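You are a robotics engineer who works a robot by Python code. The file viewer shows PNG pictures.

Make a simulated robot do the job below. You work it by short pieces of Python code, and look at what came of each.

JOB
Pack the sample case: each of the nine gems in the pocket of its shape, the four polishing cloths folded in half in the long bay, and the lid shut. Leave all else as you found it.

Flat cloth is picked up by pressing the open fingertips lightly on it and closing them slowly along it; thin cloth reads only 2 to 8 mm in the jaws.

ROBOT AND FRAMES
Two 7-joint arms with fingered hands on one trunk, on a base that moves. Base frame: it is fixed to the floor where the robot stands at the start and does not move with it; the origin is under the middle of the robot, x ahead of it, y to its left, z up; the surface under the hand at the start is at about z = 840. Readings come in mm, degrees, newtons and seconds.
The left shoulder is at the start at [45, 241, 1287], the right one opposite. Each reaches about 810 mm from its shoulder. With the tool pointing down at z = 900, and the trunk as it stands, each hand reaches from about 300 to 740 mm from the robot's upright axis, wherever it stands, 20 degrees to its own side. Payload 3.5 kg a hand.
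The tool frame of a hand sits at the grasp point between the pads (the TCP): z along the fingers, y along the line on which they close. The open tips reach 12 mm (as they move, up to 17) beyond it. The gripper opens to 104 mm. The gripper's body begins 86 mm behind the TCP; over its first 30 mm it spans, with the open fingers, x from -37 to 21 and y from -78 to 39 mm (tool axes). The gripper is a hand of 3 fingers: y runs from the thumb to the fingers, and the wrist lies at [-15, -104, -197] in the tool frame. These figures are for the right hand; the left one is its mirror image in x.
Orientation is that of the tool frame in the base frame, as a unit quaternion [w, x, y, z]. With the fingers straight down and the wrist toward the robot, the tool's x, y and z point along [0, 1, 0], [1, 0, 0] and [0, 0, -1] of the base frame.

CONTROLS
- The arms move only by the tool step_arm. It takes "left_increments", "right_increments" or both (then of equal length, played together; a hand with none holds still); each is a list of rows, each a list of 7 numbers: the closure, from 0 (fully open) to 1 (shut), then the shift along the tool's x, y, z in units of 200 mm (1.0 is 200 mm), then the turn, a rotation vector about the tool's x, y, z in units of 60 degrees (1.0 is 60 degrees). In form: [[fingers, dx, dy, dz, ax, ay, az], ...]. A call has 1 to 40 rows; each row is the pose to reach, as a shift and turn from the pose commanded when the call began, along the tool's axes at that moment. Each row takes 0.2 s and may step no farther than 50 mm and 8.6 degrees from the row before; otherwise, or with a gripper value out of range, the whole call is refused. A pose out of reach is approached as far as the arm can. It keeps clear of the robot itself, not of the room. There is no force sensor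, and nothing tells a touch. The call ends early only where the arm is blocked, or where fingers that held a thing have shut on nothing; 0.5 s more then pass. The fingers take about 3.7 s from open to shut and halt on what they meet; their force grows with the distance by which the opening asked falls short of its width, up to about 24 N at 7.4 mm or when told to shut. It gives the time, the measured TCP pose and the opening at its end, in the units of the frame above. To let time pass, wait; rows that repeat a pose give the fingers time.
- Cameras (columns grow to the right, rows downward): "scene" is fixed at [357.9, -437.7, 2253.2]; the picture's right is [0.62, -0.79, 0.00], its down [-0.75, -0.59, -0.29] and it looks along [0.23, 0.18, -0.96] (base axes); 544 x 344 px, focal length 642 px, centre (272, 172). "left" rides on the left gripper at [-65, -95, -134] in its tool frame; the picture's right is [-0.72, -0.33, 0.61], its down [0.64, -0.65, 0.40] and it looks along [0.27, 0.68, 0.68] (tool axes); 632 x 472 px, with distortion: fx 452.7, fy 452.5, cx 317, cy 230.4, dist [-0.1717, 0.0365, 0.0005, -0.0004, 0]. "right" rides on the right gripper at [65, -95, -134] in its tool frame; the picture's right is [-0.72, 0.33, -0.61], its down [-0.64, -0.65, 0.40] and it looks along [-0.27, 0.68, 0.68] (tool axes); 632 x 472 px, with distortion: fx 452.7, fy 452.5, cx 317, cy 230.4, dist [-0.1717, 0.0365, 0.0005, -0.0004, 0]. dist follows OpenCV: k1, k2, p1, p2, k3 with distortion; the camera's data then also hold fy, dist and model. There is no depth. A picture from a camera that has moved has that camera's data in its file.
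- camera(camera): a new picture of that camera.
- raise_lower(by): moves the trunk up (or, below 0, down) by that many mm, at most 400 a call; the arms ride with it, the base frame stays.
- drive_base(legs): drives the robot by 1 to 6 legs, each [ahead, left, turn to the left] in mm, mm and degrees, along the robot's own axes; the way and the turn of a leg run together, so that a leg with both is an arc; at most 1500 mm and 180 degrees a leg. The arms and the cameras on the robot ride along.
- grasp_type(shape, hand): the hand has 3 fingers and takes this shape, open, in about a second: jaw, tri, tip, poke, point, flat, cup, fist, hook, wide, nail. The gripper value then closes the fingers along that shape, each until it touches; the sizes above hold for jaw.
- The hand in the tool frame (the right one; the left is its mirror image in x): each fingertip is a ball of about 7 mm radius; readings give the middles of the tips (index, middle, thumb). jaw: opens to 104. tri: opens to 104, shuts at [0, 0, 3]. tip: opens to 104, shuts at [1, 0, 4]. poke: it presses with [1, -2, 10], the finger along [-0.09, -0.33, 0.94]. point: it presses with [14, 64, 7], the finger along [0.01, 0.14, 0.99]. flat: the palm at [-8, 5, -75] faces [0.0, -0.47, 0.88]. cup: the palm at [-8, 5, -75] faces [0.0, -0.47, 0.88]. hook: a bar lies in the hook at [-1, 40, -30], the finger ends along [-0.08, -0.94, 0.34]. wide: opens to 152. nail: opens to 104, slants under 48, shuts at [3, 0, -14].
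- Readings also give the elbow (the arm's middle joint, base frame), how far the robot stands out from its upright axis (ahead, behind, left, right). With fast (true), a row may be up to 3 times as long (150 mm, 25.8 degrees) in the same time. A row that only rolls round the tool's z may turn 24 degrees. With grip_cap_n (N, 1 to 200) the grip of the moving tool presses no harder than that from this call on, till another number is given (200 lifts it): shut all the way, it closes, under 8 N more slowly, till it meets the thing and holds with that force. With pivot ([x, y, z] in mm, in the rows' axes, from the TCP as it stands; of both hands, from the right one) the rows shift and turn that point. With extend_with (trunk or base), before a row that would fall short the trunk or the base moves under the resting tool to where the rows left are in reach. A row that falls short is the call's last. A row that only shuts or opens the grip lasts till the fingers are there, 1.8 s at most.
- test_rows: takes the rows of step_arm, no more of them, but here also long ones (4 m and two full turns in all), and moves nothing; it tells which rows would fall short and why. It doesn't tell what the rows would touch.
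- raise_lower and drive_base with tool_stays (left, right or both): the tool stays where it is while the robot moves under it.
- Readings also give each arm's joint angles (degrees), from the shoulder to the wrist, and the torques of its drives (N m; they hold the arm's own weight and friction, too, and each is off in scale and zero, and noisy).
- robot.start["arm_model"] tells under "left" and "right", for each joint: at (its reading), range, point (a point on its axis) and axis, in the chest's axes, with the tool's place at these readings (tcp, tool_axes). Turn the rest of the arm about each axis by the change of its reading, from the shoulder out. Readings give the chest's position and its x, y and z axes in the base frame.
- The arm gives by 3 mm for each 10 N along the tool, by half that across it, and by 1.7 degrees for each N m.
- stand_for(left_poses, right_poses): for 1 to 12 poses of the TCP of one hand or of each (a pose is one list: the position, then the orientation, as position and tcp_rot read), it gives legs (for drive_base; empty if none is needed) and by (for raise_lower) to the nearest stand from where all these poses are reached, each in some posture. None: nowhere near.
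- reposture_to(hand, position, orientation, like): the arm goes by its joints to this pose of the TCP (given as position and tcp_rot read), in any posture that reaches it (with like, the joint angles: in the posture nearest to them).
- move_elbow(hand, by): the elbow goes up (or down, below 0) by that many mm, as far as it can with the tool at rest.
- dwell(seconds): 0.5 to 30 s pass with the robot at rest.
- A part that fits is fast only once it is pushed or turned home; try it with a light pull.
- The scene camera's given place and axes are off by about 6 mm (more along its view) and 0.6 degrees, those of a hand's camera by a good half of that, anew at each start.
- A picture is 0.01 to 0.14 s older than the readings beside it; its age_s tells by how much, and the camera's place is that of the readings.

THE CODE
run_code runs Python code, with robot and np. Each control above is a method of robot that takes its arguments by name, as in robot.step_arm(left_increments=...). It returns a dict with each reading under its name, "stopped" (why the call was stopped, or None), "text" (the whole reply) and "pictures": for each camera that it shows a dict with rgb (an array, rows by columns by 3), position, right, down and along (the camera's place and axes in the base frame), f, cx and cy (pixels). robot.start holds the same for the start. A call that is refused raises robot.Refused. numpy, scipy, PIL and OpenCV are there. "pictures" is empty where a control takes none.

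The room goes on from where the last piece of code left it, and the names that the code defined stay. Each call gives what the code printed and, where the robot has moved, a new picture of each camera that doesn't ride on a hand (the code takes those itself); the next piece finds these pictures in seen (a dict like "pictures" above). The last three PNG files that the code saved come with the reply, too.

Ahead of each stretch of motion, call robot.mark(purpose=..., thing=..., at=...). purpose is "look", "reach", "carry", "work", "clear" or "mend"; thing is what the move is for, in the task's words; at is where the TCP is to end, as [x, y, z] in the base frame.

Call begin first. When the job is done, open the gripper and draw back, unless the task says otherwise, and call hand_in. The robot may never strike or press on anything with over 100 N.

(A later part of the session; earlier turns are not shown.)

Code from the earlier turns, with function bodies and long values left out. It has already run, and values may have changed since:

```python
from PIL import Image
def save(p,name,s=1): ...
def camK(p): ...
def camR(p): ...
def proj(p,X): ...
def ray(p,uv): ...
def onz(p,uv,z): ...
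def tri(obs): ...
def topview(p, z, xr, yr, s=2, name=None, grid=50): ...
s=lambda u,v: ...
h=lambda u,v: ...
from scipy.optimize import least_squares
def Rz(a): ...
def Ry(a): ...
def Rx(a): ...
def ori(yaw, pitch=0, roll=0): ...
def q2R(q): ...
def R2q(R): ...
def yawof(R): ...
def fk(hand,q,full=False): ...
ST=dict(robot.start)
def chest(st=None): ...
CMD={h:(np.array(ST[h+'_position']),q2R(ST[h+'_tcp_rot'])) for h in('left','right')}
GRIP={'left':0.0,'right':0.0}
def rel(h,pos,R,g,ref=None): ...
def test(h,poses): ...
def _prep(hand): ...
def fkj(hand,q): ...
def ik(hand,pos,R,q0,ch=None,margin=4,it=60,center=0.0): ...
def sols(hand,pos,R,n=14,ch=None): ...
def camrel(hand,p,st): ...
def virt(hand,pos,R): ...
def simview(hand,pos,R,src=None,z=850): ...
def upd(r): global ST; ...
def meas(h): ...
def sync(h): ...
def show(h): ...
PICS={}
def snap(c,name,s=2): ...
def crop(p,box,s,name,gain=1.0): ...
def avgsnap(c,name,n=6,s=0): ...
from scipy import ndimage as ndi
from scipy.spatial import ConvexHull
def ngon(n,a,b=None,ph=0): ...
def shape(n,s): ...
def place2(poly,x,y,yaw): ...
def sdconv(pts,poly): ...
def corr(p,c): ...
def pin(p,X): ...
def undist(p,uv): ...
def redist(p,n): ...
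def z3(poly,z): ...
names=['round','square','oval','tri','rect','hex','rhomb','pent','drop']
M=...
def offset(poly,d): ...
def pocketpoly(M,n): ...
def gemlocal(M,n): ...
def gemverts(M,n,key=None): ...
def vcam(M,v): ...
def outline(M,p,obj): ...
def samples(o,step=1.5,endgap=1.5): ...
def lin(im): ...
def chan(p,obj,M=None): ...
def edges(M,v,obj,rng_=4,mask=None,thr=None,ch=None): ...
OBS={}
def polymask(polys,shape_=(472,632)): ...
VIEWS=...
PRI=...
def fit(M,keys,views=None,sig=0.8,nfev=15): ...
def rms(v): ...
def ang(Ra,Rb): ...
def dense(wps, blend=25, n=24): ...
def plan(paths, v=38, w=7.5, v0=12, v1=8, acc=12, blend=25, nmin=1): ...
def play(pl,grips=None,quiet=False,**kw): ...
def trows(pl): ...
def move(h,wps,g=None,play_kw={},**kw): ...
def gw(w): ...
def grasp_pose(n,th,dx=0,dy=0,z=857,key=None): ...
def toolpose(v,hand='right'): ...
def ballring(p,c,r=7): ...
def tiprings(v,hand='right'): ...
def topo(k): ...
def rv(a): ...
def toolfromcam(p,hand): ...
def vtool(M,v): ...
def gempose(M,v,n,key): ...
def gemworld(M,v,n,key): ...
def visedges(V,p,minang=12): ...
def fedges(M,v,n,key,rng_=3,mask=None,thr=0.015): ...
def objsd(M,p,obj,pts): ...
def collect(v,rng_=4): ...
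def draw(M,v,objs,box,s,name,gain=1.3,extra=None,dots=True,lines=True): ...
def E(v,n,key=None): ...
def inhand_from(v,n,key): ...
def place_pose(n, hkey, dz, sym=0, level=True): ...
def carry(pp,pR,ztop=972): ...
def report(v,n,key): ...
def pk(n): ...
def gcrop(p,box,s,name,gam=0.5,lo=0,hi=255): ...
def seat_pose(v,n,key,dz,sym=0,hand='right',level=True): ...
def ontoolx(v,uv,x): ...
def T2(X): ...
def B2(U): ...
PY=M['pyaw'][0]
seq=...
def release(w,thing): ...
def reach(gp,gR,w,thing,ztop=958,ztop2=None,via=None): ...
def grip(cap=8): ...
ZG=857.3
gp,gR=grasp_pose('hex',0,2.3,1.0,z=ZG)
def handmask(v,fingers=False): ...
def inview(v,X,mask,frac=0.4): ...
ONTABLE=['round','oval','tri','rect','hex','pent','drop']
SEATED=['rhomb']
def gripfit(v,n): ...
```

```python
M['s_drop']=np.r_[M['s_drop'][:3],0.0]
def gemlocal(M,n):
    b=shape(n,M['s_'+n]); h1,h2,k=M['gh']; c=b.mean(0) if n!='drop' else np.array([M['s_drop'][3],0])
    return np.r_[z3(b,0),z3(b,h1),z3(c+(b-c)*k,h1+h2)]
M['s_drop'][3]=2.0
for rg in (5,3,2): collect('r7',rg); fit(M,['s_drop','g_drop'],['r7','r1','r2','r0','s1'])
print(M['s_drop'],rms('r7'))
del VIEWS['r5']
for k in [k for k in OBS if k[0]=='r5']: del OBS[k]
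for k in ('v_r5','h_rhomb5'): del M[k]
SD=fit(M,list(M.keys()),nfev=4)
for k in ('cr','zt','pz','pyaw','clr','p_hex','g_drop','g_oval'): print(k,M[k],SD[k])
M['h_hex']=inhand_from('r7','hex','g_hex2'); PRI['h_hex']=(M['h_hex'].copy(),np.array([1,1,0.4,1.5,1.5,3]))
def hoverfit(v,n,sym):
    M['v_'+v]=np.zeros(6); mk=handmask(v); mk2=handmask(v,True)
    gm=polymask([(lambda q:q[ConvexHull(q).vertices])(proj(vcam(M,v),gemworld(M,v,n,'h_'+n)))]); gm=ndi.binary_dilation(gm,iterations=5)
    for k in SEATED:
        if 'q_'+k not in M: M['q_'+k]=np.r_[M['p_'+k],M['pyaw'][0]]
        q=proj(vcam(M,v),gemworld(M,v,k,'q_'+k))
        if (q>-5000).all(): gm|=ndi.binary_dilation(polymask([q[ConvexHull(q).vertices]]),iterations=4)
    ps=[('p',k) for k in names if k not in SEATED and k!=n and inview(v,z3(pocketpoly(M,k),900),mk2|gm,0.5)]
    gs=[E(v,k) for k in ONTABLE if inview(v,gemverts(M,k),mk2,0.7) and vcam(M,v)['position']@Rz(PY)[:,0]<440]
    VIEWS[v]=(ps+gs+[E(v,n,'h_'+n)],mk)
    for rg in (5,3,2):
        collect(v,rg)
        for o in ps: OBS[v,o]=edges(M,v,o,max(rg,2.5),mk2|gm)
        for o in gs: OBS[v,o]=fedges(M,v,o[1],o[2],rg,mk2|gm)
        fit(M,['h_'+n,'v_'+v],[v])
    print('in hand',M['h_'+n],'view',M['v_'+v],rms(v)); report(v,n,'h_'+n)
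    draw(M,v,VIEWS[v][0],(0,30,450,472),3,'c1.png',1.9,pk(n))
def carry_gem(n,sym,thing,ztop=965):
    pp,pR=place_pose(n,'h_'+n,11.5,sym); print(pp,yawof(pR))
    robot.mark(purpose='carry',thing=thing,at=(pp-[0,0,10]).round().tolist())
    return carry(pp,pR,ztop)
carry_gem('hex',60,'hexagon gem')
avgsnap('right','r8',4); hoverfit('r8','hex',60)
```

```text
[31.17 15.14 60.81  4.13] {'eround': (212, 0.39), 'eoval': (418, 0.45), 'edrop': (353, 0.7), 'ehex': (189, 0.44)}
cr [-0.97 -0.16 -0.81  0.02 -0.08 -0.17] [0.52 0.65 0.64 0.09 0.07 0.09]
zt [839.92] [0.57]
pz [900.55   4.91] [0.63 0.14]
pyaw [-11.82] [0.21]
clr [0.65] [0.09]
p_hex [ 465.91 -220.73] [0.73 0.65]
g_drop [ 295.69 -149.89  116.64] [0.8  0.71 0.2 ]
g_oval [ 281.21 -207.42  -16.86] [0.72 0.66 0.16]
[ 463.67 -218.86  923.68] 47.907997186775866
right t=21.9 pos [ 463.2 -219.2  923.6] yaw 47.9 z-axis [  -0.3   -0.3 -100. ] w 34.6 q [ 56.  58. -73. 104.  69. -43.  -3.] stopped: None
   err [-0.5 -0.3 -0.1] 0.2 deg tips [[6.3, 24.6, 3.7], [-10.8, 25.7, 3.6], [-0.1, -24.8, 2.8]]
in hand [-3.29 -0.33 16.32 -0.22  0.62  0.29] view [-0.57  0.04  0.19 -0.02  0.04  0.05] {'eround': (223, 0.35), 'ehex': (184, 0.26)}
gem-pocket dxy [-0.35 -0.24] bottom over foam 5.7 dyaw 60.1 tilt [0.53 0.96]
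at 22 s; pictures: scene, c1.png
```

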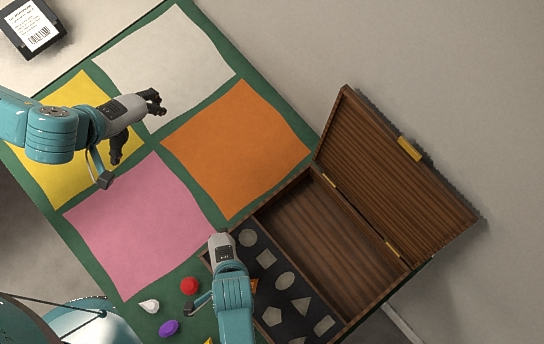

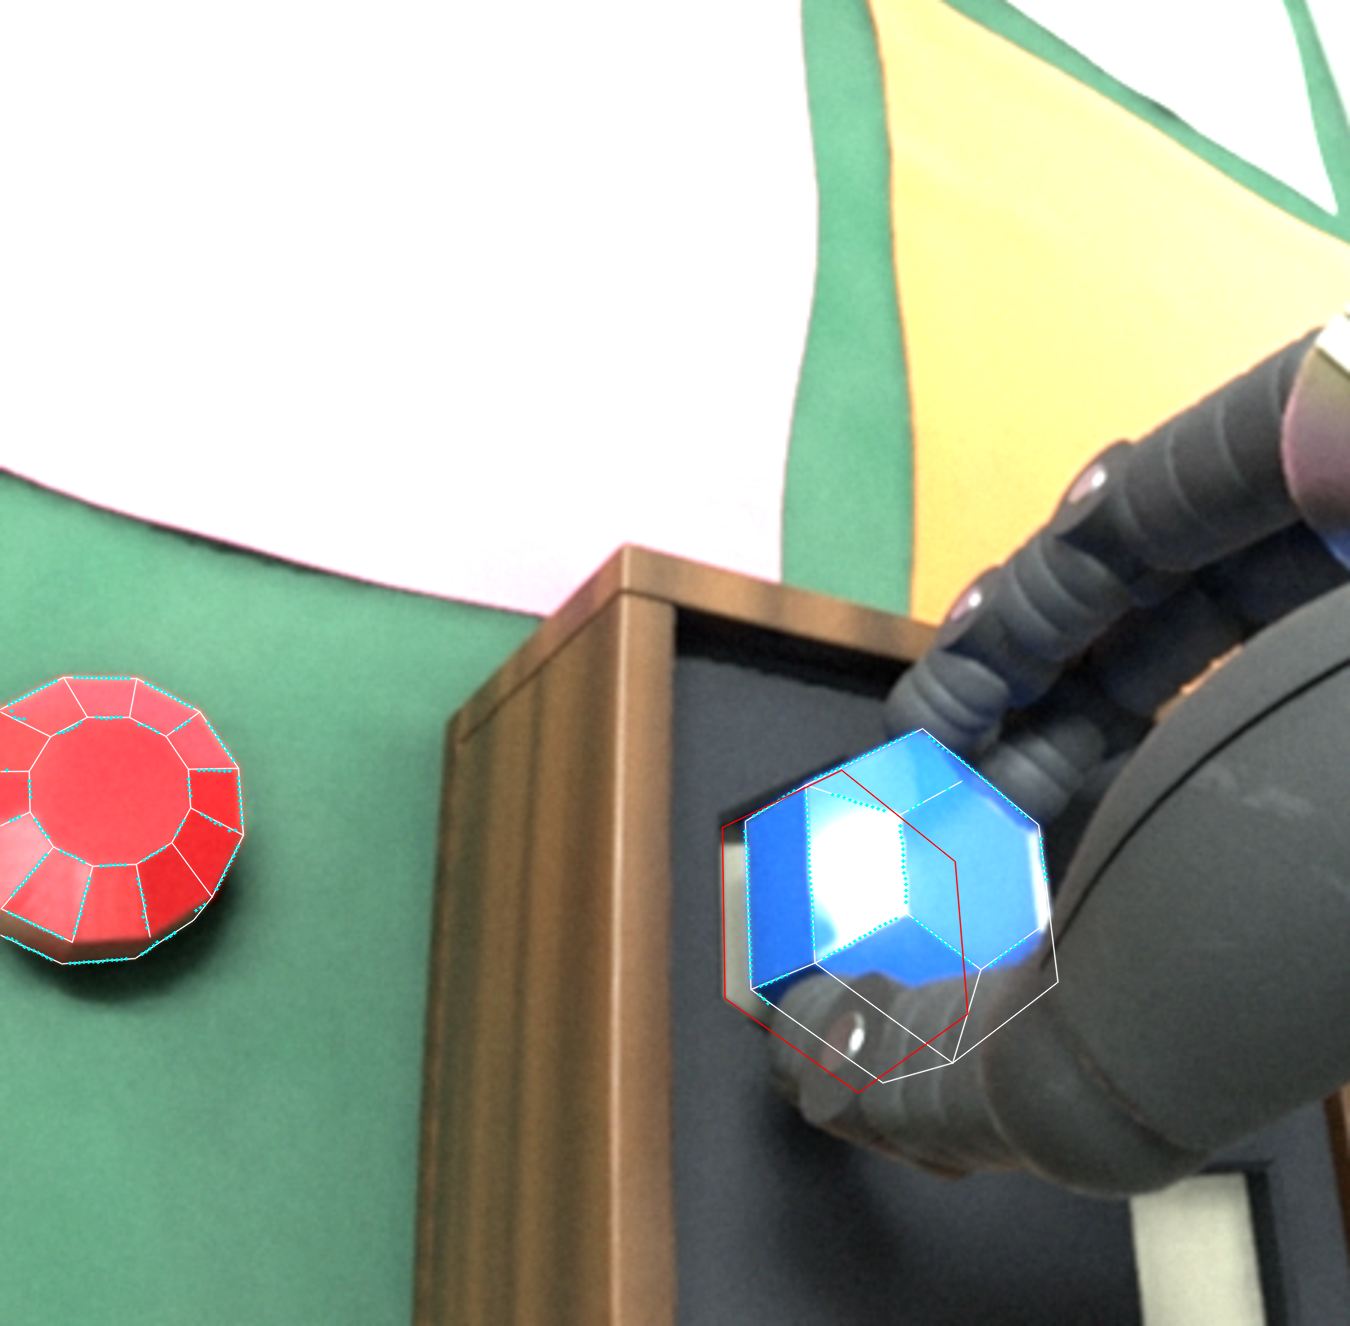

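```python
def lower(v,n,sym,v2,dz=1.0,level=False):
    sp,sR=seat_pose(v,n,'h_'+n,dz,sym,level=level)
    play({'right':[(sp+[0,0,6.5],sR),(sp+[0,0,2.5],sR),(sp,sR)]})
    p=avgsnap('right',v2,3); N=dict(M); key='h_'+n+'L'; M[key]=M['h_'+n].copy(); PRI[key]=(M['h_'+n].copy(),np.array([1,1,0.5,2,2,3]))
    M['v_'+v2]=M['v_'+v].copy(); VIEWS[v2]=([E(v2,n,key)],handmask(v2))
    for rg in (6,3,2): collect(v2,rg); fit(M,[key],[v2])
    print('slip in hand',M[key]-M['h_'+n]); t,R=report(v2,n,key)
    ok=(t[2]-M['pz'][0]<-2.0) and np.abs(np.degrees(R[:2,2])).max()<4
    for k in [k for k in OBS if k[0]==v2]: del OBS[k]
    del VIEWS[v2],M[key],M['v_'+v2]
    gcrop(p,(190,230,390,410),5,'c2.png',0.6); return ok
ok=lower('r8','hex',60,'r9'); print(ok)
if ok:
    release(44,'hexagon gem'); SEATED.append('hex')
    gp,gR=grasp_pose('oval',90,2.3,1.0,z=ZG); print(gp,yawof(gR))
    if reach(gp,gR,41,'oval gem',ztop2=935):
        grip(); avgsnap('right','r10',3); gripfit('r10','oval')
```

```text
right t=23.0 pos [ 463.8 -218.9  915.1] yaw 47.9 z-axis [   0.1   -0.3 -100. ] w 34.6 q [ 55.  57. -73. 103.  69. -42.  -4.] stopped: None
   err [-0.2 -0.3  1.1] 0.2 deg tips [[4.9, 24.1, 4.4], [-10.8, 25.7, 3.6], [-0.1, -24.8, 2.8]]
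slip in hand [-0.03 -0.05  0.01  0.04 -0.07  0.06]
gem-pocket dxy [ 0.27 -0.05] bottom over foam -2.8 dyaw 60.1 tilt [0.36 0.8 ]
True
released 43.5 [[5.1, 28.9, 4.4], [-11.1, 28.5, 4.1], [-0.5, -30.3, 2.8]]
[ 279.3  -205.79  857.3 ] 73.14215183611026
right t=27.0 pos [ 278.5 -206.   857.4] yaw 73.2 z-axis [   0.2   -0.  -100. ] w 41.3 q [ 42.  70. -84. 124.  64. -30. -22.] stopped: None
   err [-0.8 -0.2  0.1] 0.1 deg tips [[6.9, 27.0, 3.8], [-11.1, 27.0, 4.0], [-0.1, -28.7, 2.9]]
right t=28.6 pos [ 278.6 -206.2  857.8] yaw 73.2 z-axis [   0.2   -0.2 -100. ] w 22.1 q [ 42.  70. -84. 124.  63. -30. -22.] stopped: None
   err [-0.7 -0.4  0.5] 0.2 deg tips [[5.8, 19.3, 3.7], [-11.1, 17.4, 3.9], [1.0, -20.2, 3.7]]
moved by [ 0.64  1.02 -2.02] in hand [ -2.53   0.07  17.11   0.05  -0.17 -92.13] view [-0.15  0.1   0.17 -0.01 -0.01 -0.  ] {'eoval': (176, 0.42)}
at 29 s; pictures: scene, c2.png, c1.png
```

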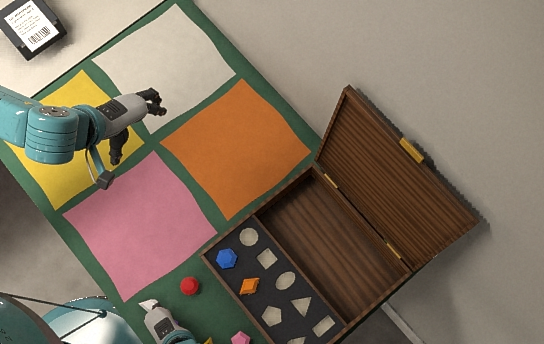

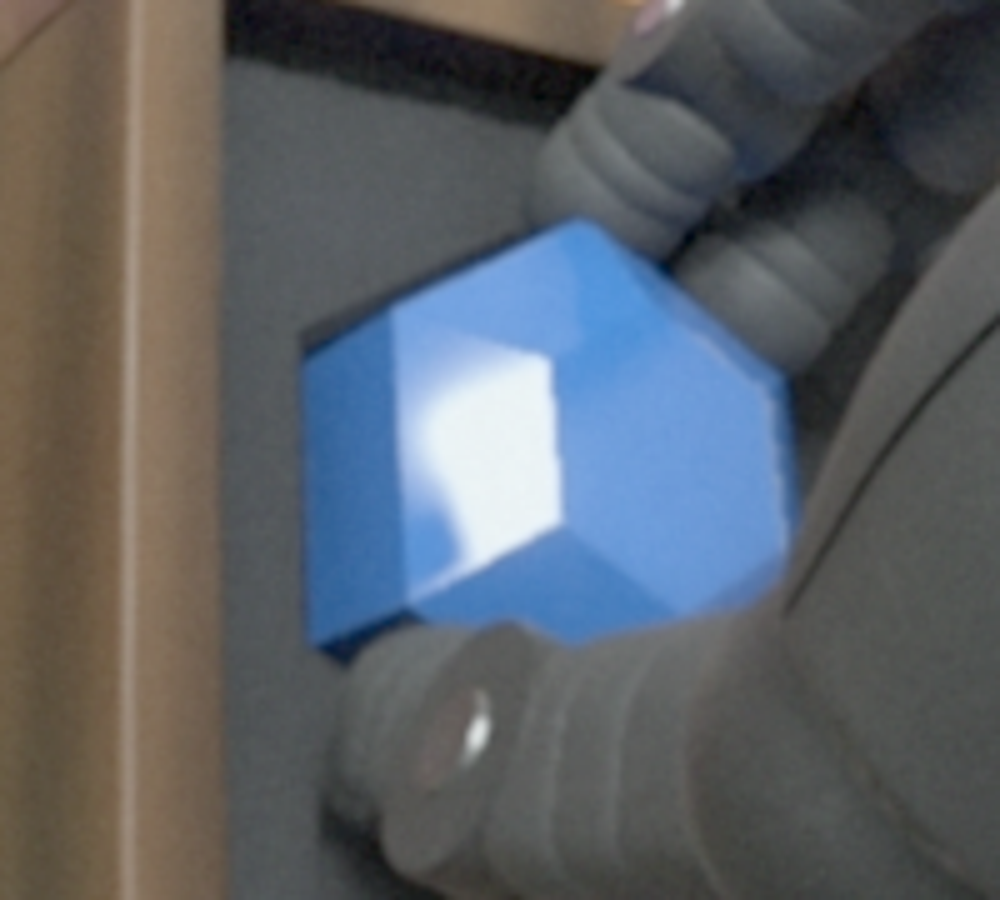

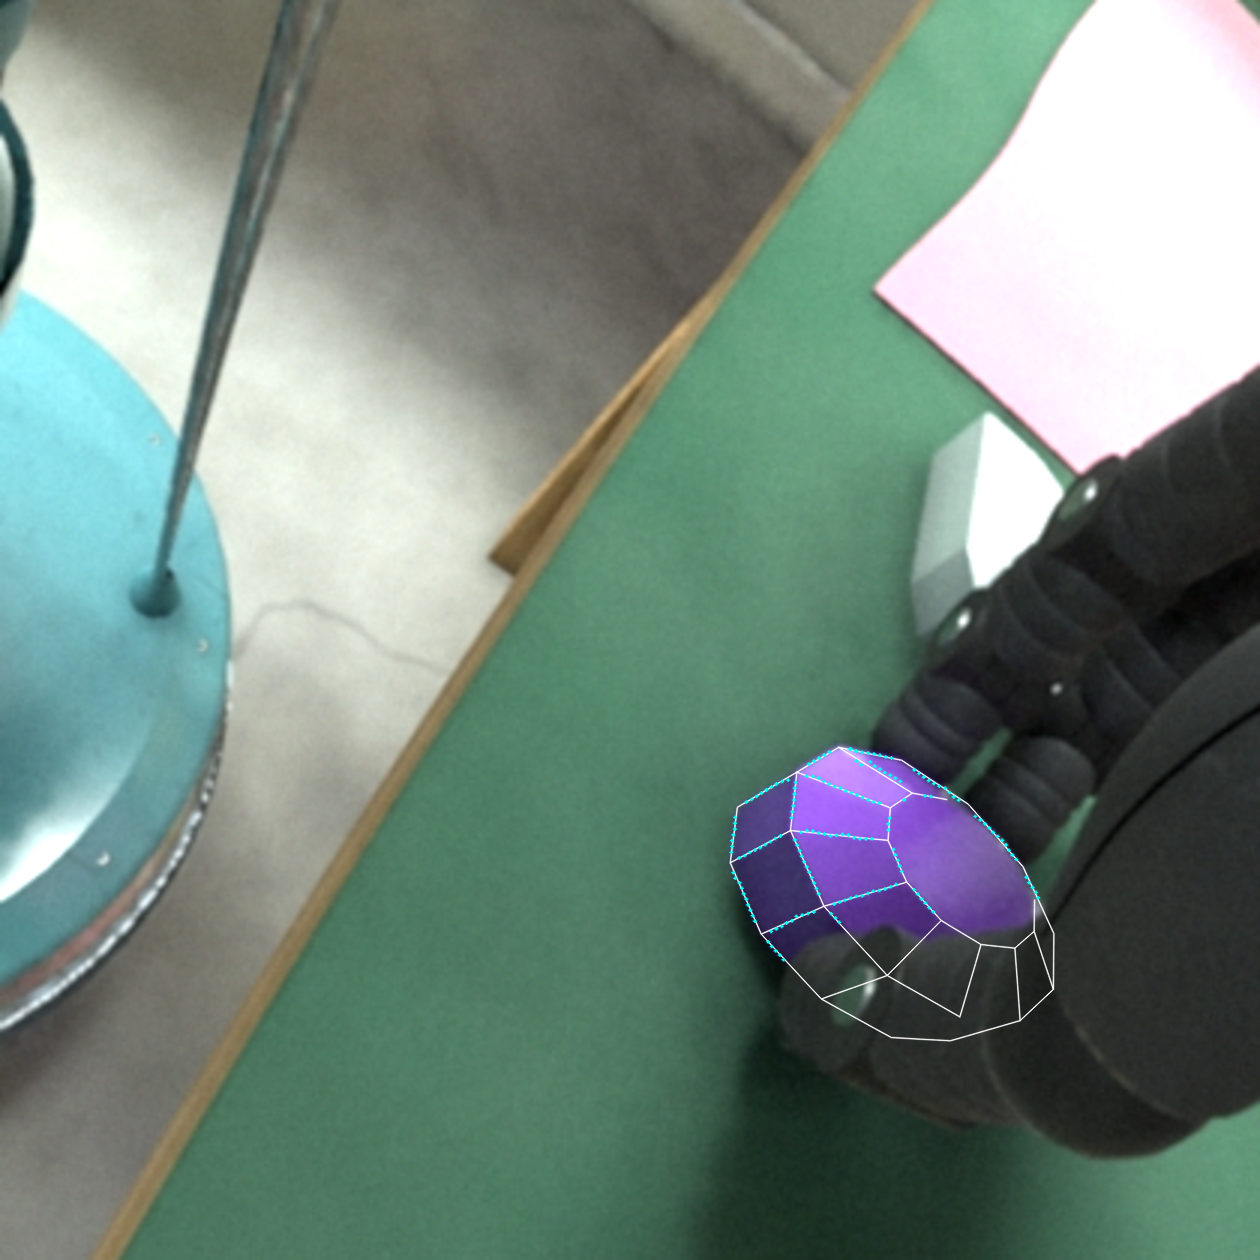

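```python
ps2=avgsnap('scene','s2',8)
a=np.array(PICS['s1']['rgb']).astype(int); b=np.array(ps2['rgb']).astype(int)
d=np.clip(128+2*(b-a),0,255).astype(np.uint8)
Image.fromarray(d).crop((130,60,500,344)).resize((1480,1136),Image.BICUBIC).save('c1.png')
crop(ps2,(130,190,360,344),6,'c2.png',1.3)
save(PICS['r10'],'c3.png',2)
```

```text
at 29 s; pictures: c1.png, c2.png, c3.png
```

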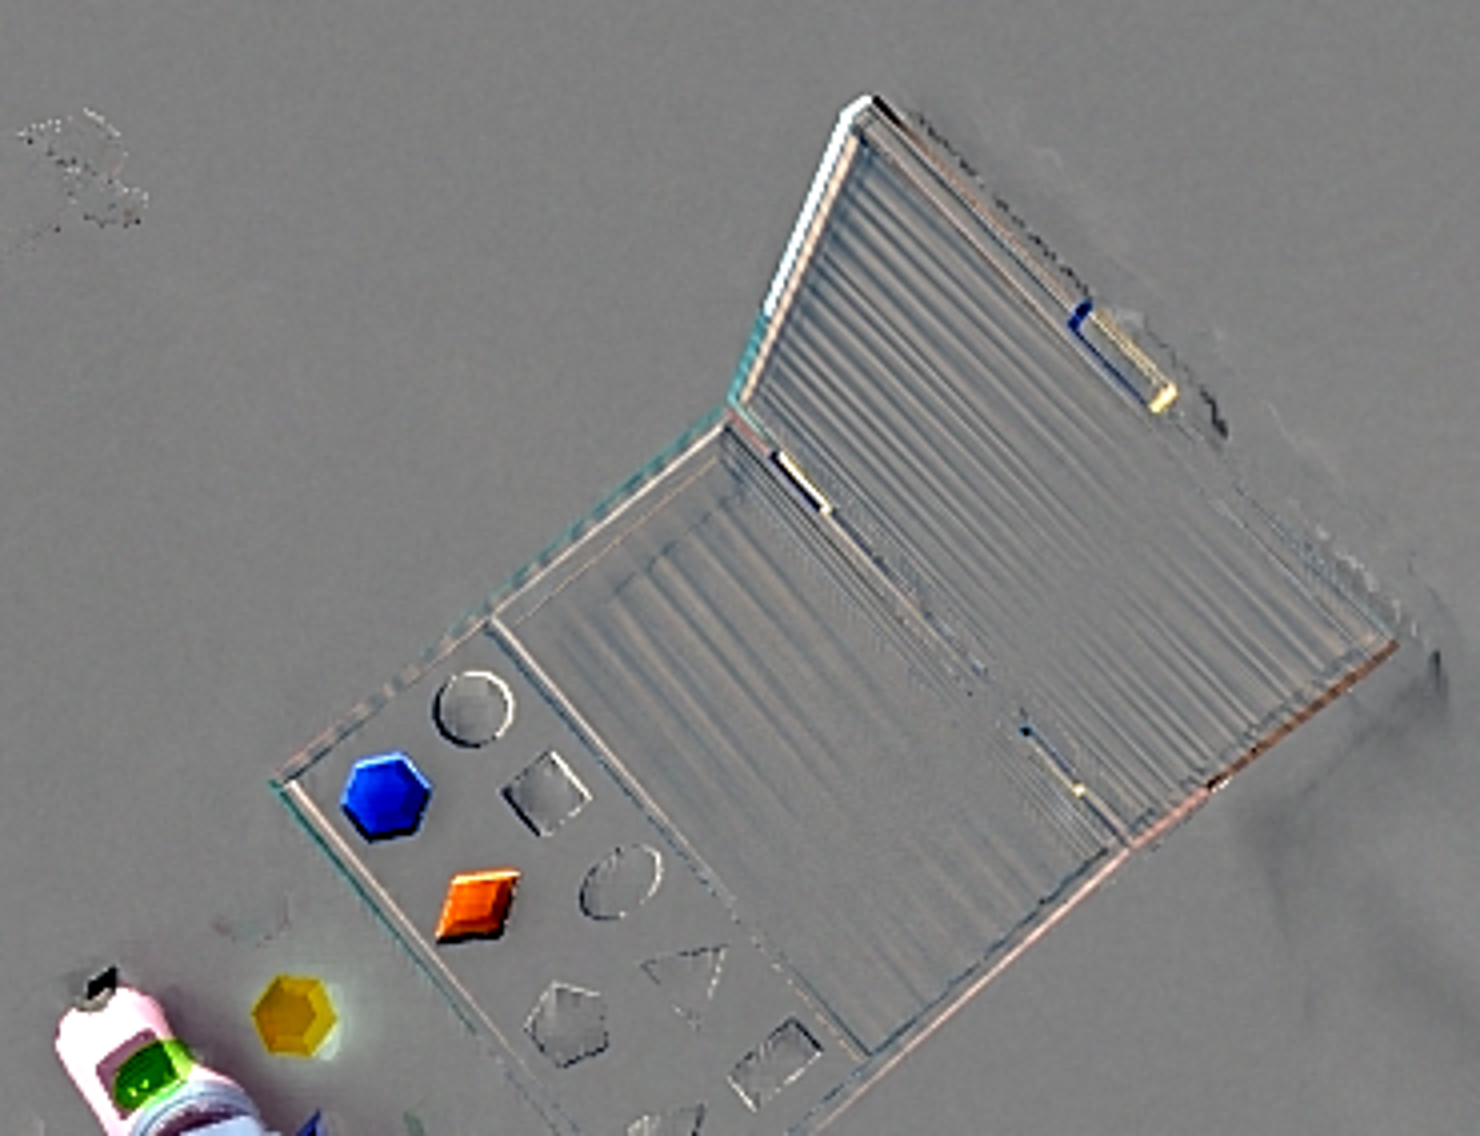

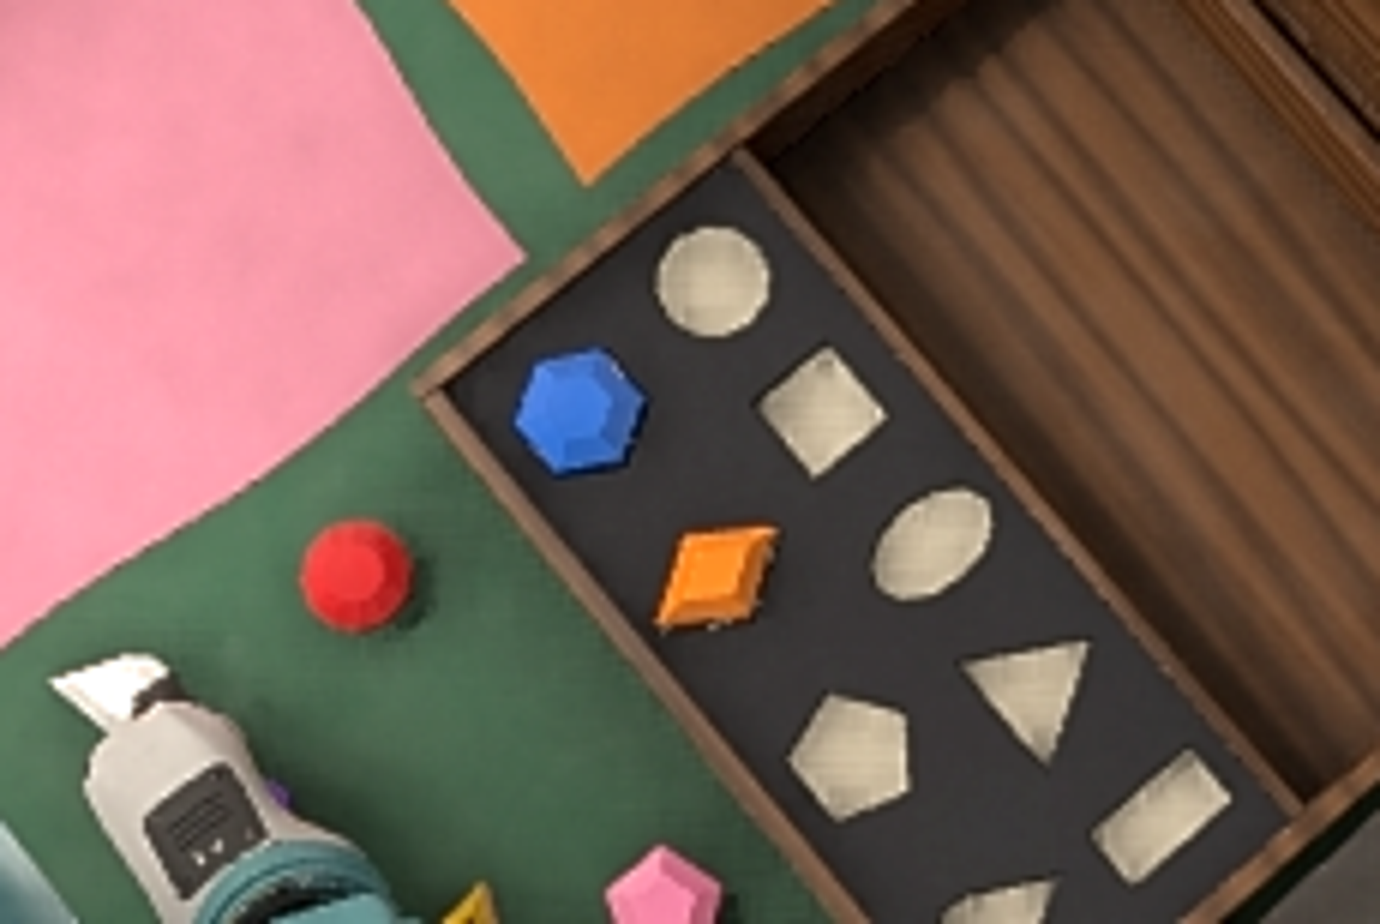

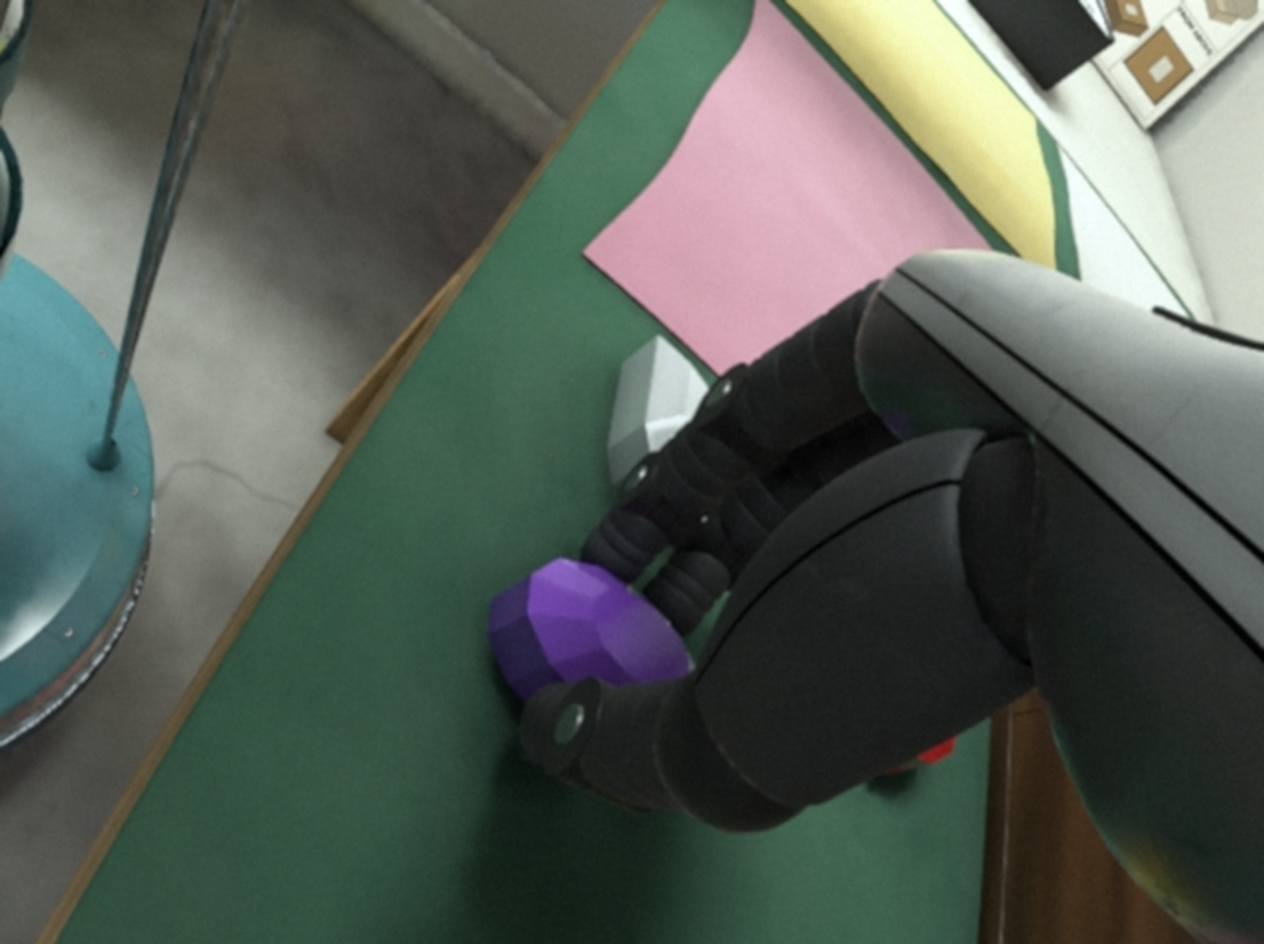

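```python
M['v_r6']=np.zeros(6)
def boxl(z): return B2([[460.2,-77,z],[776,-77,z],[776,-393,z],[460.2,-393,z]])
def dl(X,n=30): return np.concatenate([np.linspace(a,b,n) for a,b in zip(X,np.roll(X,-1,0))])
def vis(v,X):
    uv=proj(vcam(M,v),X); return X[(uv[:,0]>-300)&(uv[:,0]<900)&(uv[:,1]>-300)&(uv[:,1]<800)]
ims=[]
for v,box in (('r4',(150,60,270,180)),('r6',(350,60,470,180)),('r7',(350,60,470,180)),('r8',(150,180,270,300)),('r9',(150,180,270,300)),('r10',(440,330,560,450))):
    ex=[(vis(v,dl(boxl(911))),(0,255,0)),(vis(v,dl(boxl(840))),(0,255,255))]
    ims.append(draw(M,v,[],box,4,None,1.6,ex))
Image.fromarray(np.vstack([np.hstack(ims[:3]),np.hstack(ims[3:])])).save('c1.png')
```

```text
at 29 s; pictures: c1.png
```

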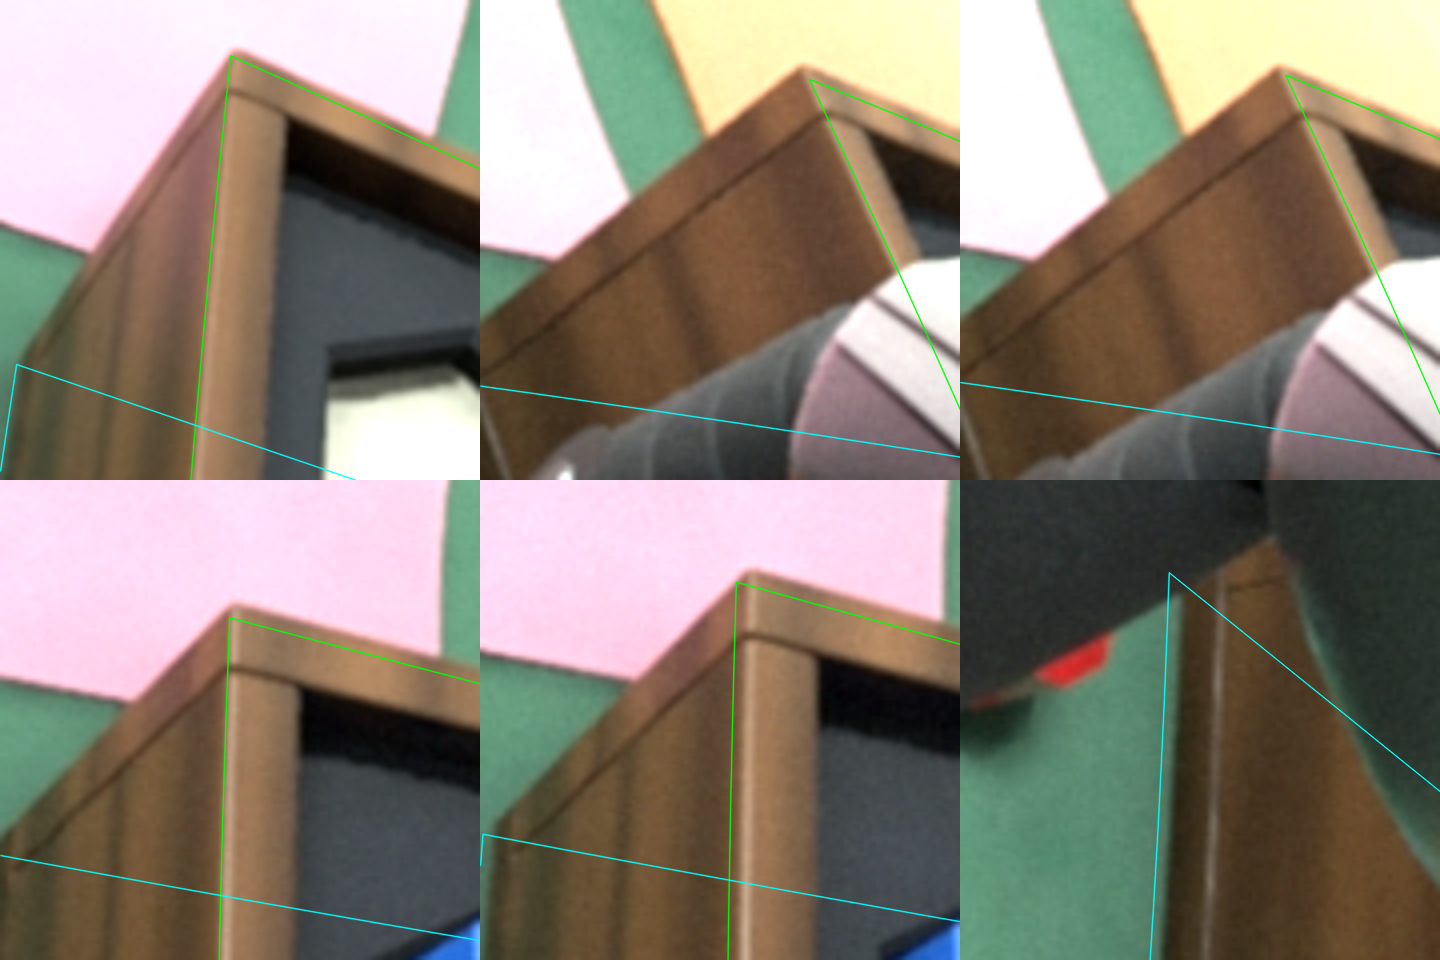

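```python
CASE0={k:M[k].copy() for k in M if k.startswith('p_')}; CASE0['pyaw']=M['pyaw'].copy(); CPIV=np.array([590.,-360.]); CASE=np.zeros(3)
def setcase(N,c):
    for n in names: N['p_'+n]=(CASE0['p_'+n]-CPIV)@Rz(c[2])[:2,:2].T+CPIV+c[:2]
    N['pyaw']=CASE0['pyaw']+c[2]
def casepts(U):  # case frame as first measured -> base
    X=np.atleast_2d(np.array(U,float)); b=X[:,:2]@Rz(-11.73)[:2,:2].T
    return np.c_[(b-CPIV)@Rz(CASE[2])[:2,:2].T+CPIV+CASE[:2],X[:,2:]]
# reference offsets of the scene view, so that only changes count
def scenefit(v,use):
    c=CASE.copy(); N=dict(M)
    for rg in (2.5,2):
        setcase(N,c); ob=[(('p',n),edges(N,v,('p',n),rg)) for n in use]; ob=[(o,q) for o,q in ob if len(q)>6]; cam=vcam(M,v)
        def f(x):
            setcase(N,x); return np.r_[np.concatenate([objsd(N,cam,o,q) for o,q in ob])/0.2,(x-CASE)/[3,3,0.7]]
        r=least_squares(f,c,loss='soft_l1'); c=r.x
    return c,np.sqrt(np.mean(r.fun**2))*0.2
def casecheck(v,use=None):
    global CASE
    avgsnap('scene',v,6); use=use or [n for n in names if n not in SEATED]
    old=CASE.copy(); CASE=np.zeros(3); c0,_=scenefit('s1',use); CASE=old
    c,e=scenefit(v,use); CASE=c-c0; setcase(M,CASE); print('case shift',CASE,'rms %.2f'%e)
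    for k in SEATED: M['q_'+k]=np.r_[M['p_'+k],M['pyaw'][0]]
casecheck('s2')
PY=M['pyaw'][0]
def carry_gem(n,sym,thing,ztop=962,z1=None):
    pp,pR=place_pose(n,'h_'+n,11.5,sym); print(pp,yawof(pR))
    robot.mark(purpose='carry',thing=thing,at=(pp-[0,0,10]).round().tolist())
    p0,Rc=CMD['right']
    return move('right',[(np.r_[p0[:2],z1 or ztop],Rc),(np.r_[pp[:2],ztop],pR),(pp,pR)],blend=[45,30],v0=8,v1=6,acc=10,v=35)
if carry_gem('oval',0,'oval gem'):
    avgsnap('right','r11',4); hoverfit('r11','oval',0)
```

```text
case shift [ 0.55 -1.74 -0.83] rms 0.12
[ 505.53 -345.72  924.24] 79.47595194460156
right t=32.0 pos [ 505.7 -345.7  924. ] yaw 79.4 z-axis [  -0.3   -0.6 -100. ] w 23.0 q [ 62.  51. -67.  61. 112. -70. -82.] stopped: None
   err [ 0.2  0.  -0.2] 0.2 deg tips [[5.6, 18.2, 3.2], [-11.1, 17.4, 3.9], [0.4, -19.6, 3.1]]
in hand [ -2.35  -0.07  16.96   1.62  -0.06 -90.03] view [ 0.6  -0.89 -0.11  0.01  0.14 -0.05] {'pround': (53, 0.32), 'psquare': (45, 0.21), 'ppent': (217, 0.22), 'eoval': (171, 0.44)}
gem-pocket dxy [0.35 1.02] bottom over foam 6.5 dyaw 2.1 tilt [1.91 0.2 ]
at 32 s; pictures: scene, c1.png
```

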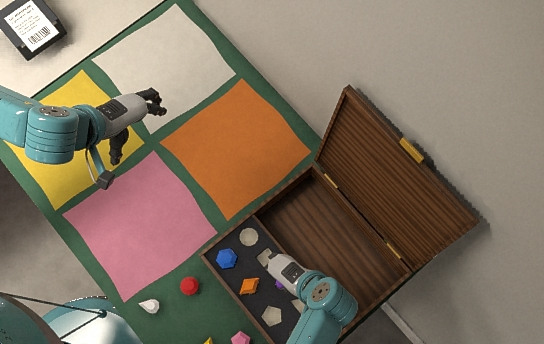

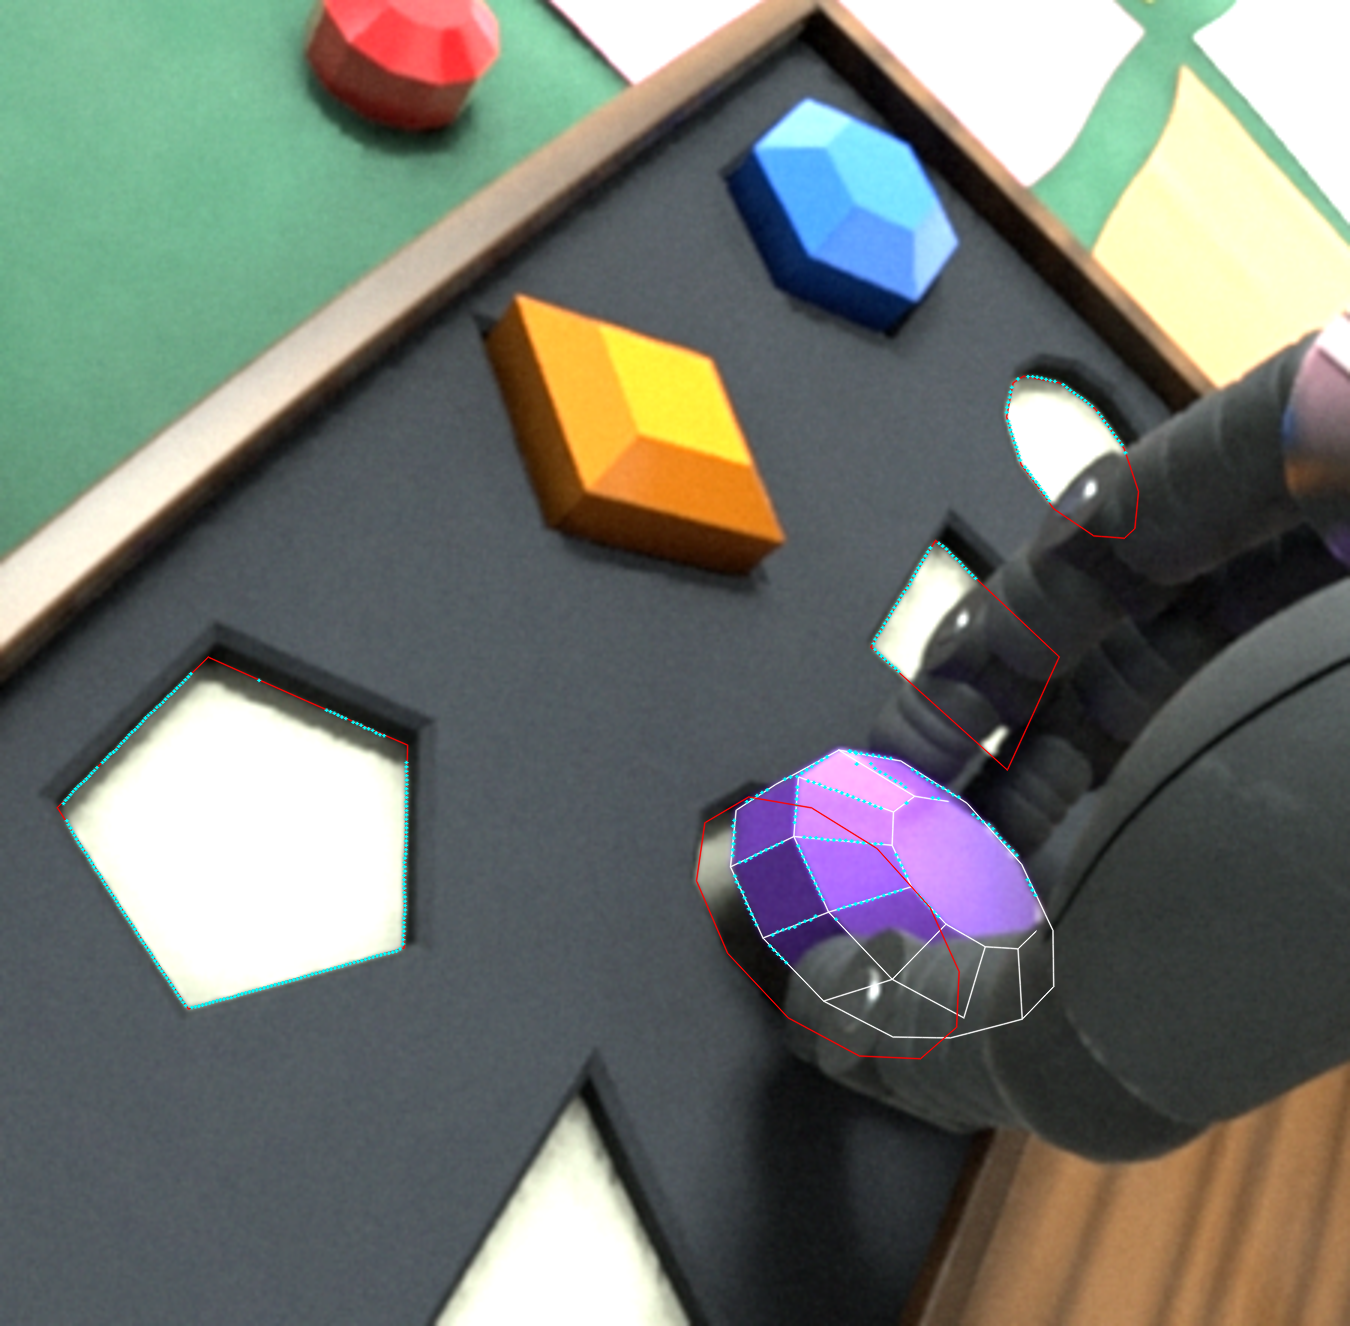

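```python
def seatcheck(v,ns,mask=None,name=None,box=(0,0,632,472)):
    objs=[]; old={k:OBS.pop(k) for k in [k for k in OBS if k[0]==v]}
    for n in ns:
        key='f_'+n; M[key]=np.r_[M['p_'+n],M['pz'][0]-M['pz'][1],0,0,M['pyaw'][0]]; PRI[key]=(M[key].copy(),np.array([3,3,3,6,6,6])); o=E(v,n,key); objs.append(o); k_=len(shape(n,M['s_'+n]))
        for rg in (5,3,2):
            q=fedges(M,v,n,key,rg,mask); q=q[q[:,2]>=k_]; OBS[v,o]=q; fit(M,[key],[v])
        print(n,len(q),'dxy',M[key][:2]-M['p_'+n],'above floor %.1f'%(M[key][2]-M['pz'][0]+M['pz'][1]),'tilt',M[key][3:5],'dyaw %.1f'%(M[key][5]-M['pyaw'][0]))
    if name: draw(M,v,objs,box,3 if box[2]-box[0]<500 else 2,name,1.6)
    for o in objs: del OBS[v,o],M[o[2]]
    OBS.update(old)
seatcheck('r11',['rhomb','hex'],handmask('r11',True))
ok=lower('r11','oval',0,'r12',dz=1.5,level=True); print(ok)
ZG=857.8
if ok:
    release(35,'oval gem'); SEATED.append('oval')
    gp,gR=grasp_pose('rect',90,2.0,1.0,z=ZG); print(gp,yawof(gR))
    if reach(gp,gR,33,'rectangle gem',ztop2=945):
        grip(); avgsnap('right','r13',3); gripfit('r13','rect'); casecheck('s3')
```

```text
rhomb 173 dxy [ 0.11 -0.05] above floor 1.1 tilt [-0.26  0.28] dyaw 0.0
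hex 133 dxy [-0.59 -0.6 ] above floor 1.2 tilt [0.58 0.05] dyaw 1.8
right t=33.0 pos [ 504.5 -347.   915.1] yaw 77.3 z-axis [   3.     0.1 -100. ] w 23.7 q [ 60.  53. -66.  64. 112. -66. -82.] stopped: None
   err [-0.1 -0.3  0.8] 0.2 deg tips [[5.6, 18.2, 3.2], [-11.1, 17.4, 3.9], [1.5, -19.2, 2.7]]
slip in hand [ 0.37  0.44  0.22 -0.06 -0.31 -1.92]
gem-pocket dxy [-0.7   0.13] bottom over foam -2.6 dyaw -1.9 tilt [-0.15 -0.53]
True
released 34.2 [[6.1, 23.2, 3.5], [-11.0, 23.9, 4.5], [1.3, -26.2, 2.7]]
[ 227.52 -362.4   857.8 ] 153.47924469384137
right t=37.8 pos [ 227.2 -362.4  857.5] yaw 153.5 z-axis [   0.2    0.1 -100. ] w 33.6 q [  45.   73.  -78.  106.   98.  -80. -127.] stopped: None
   err [-0.3 -0.  -0.3] 0.1 deg tips [[6.1, 23.2, 3.5], [-11.6, 22.9, 4.3], [0.5, -23.7, 3.1]]
right t=39.4 pos [ 227.5 -362.7  858.1] yaw 153.3 z-axis [   0.4    0.  -100. ] w 16.3 q [  45.   73.  -78.  106.   98.  -80. -127.] stopped: None
   err [-0.  -0.3  0.3] 0.3 deg tips [[6.1, 14.3, 4.1], [-11.4, 12.5, 3.2], [0.0, -16.8, 2.8]]
moved by [ 1.33 -0.32 -4.46] in hand [ -1.17  -1.61  17.34   0.01  -0.24 -94.5 ] view [-0.22  0.14  0.24 -0.03 -0.   -0.02] {'erect': (171, 0.35)}
case shift [ 0.79 -2.06 -0.72] rms 0.11
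at 39 s; pictures: scene, c2.png, c1.png
```

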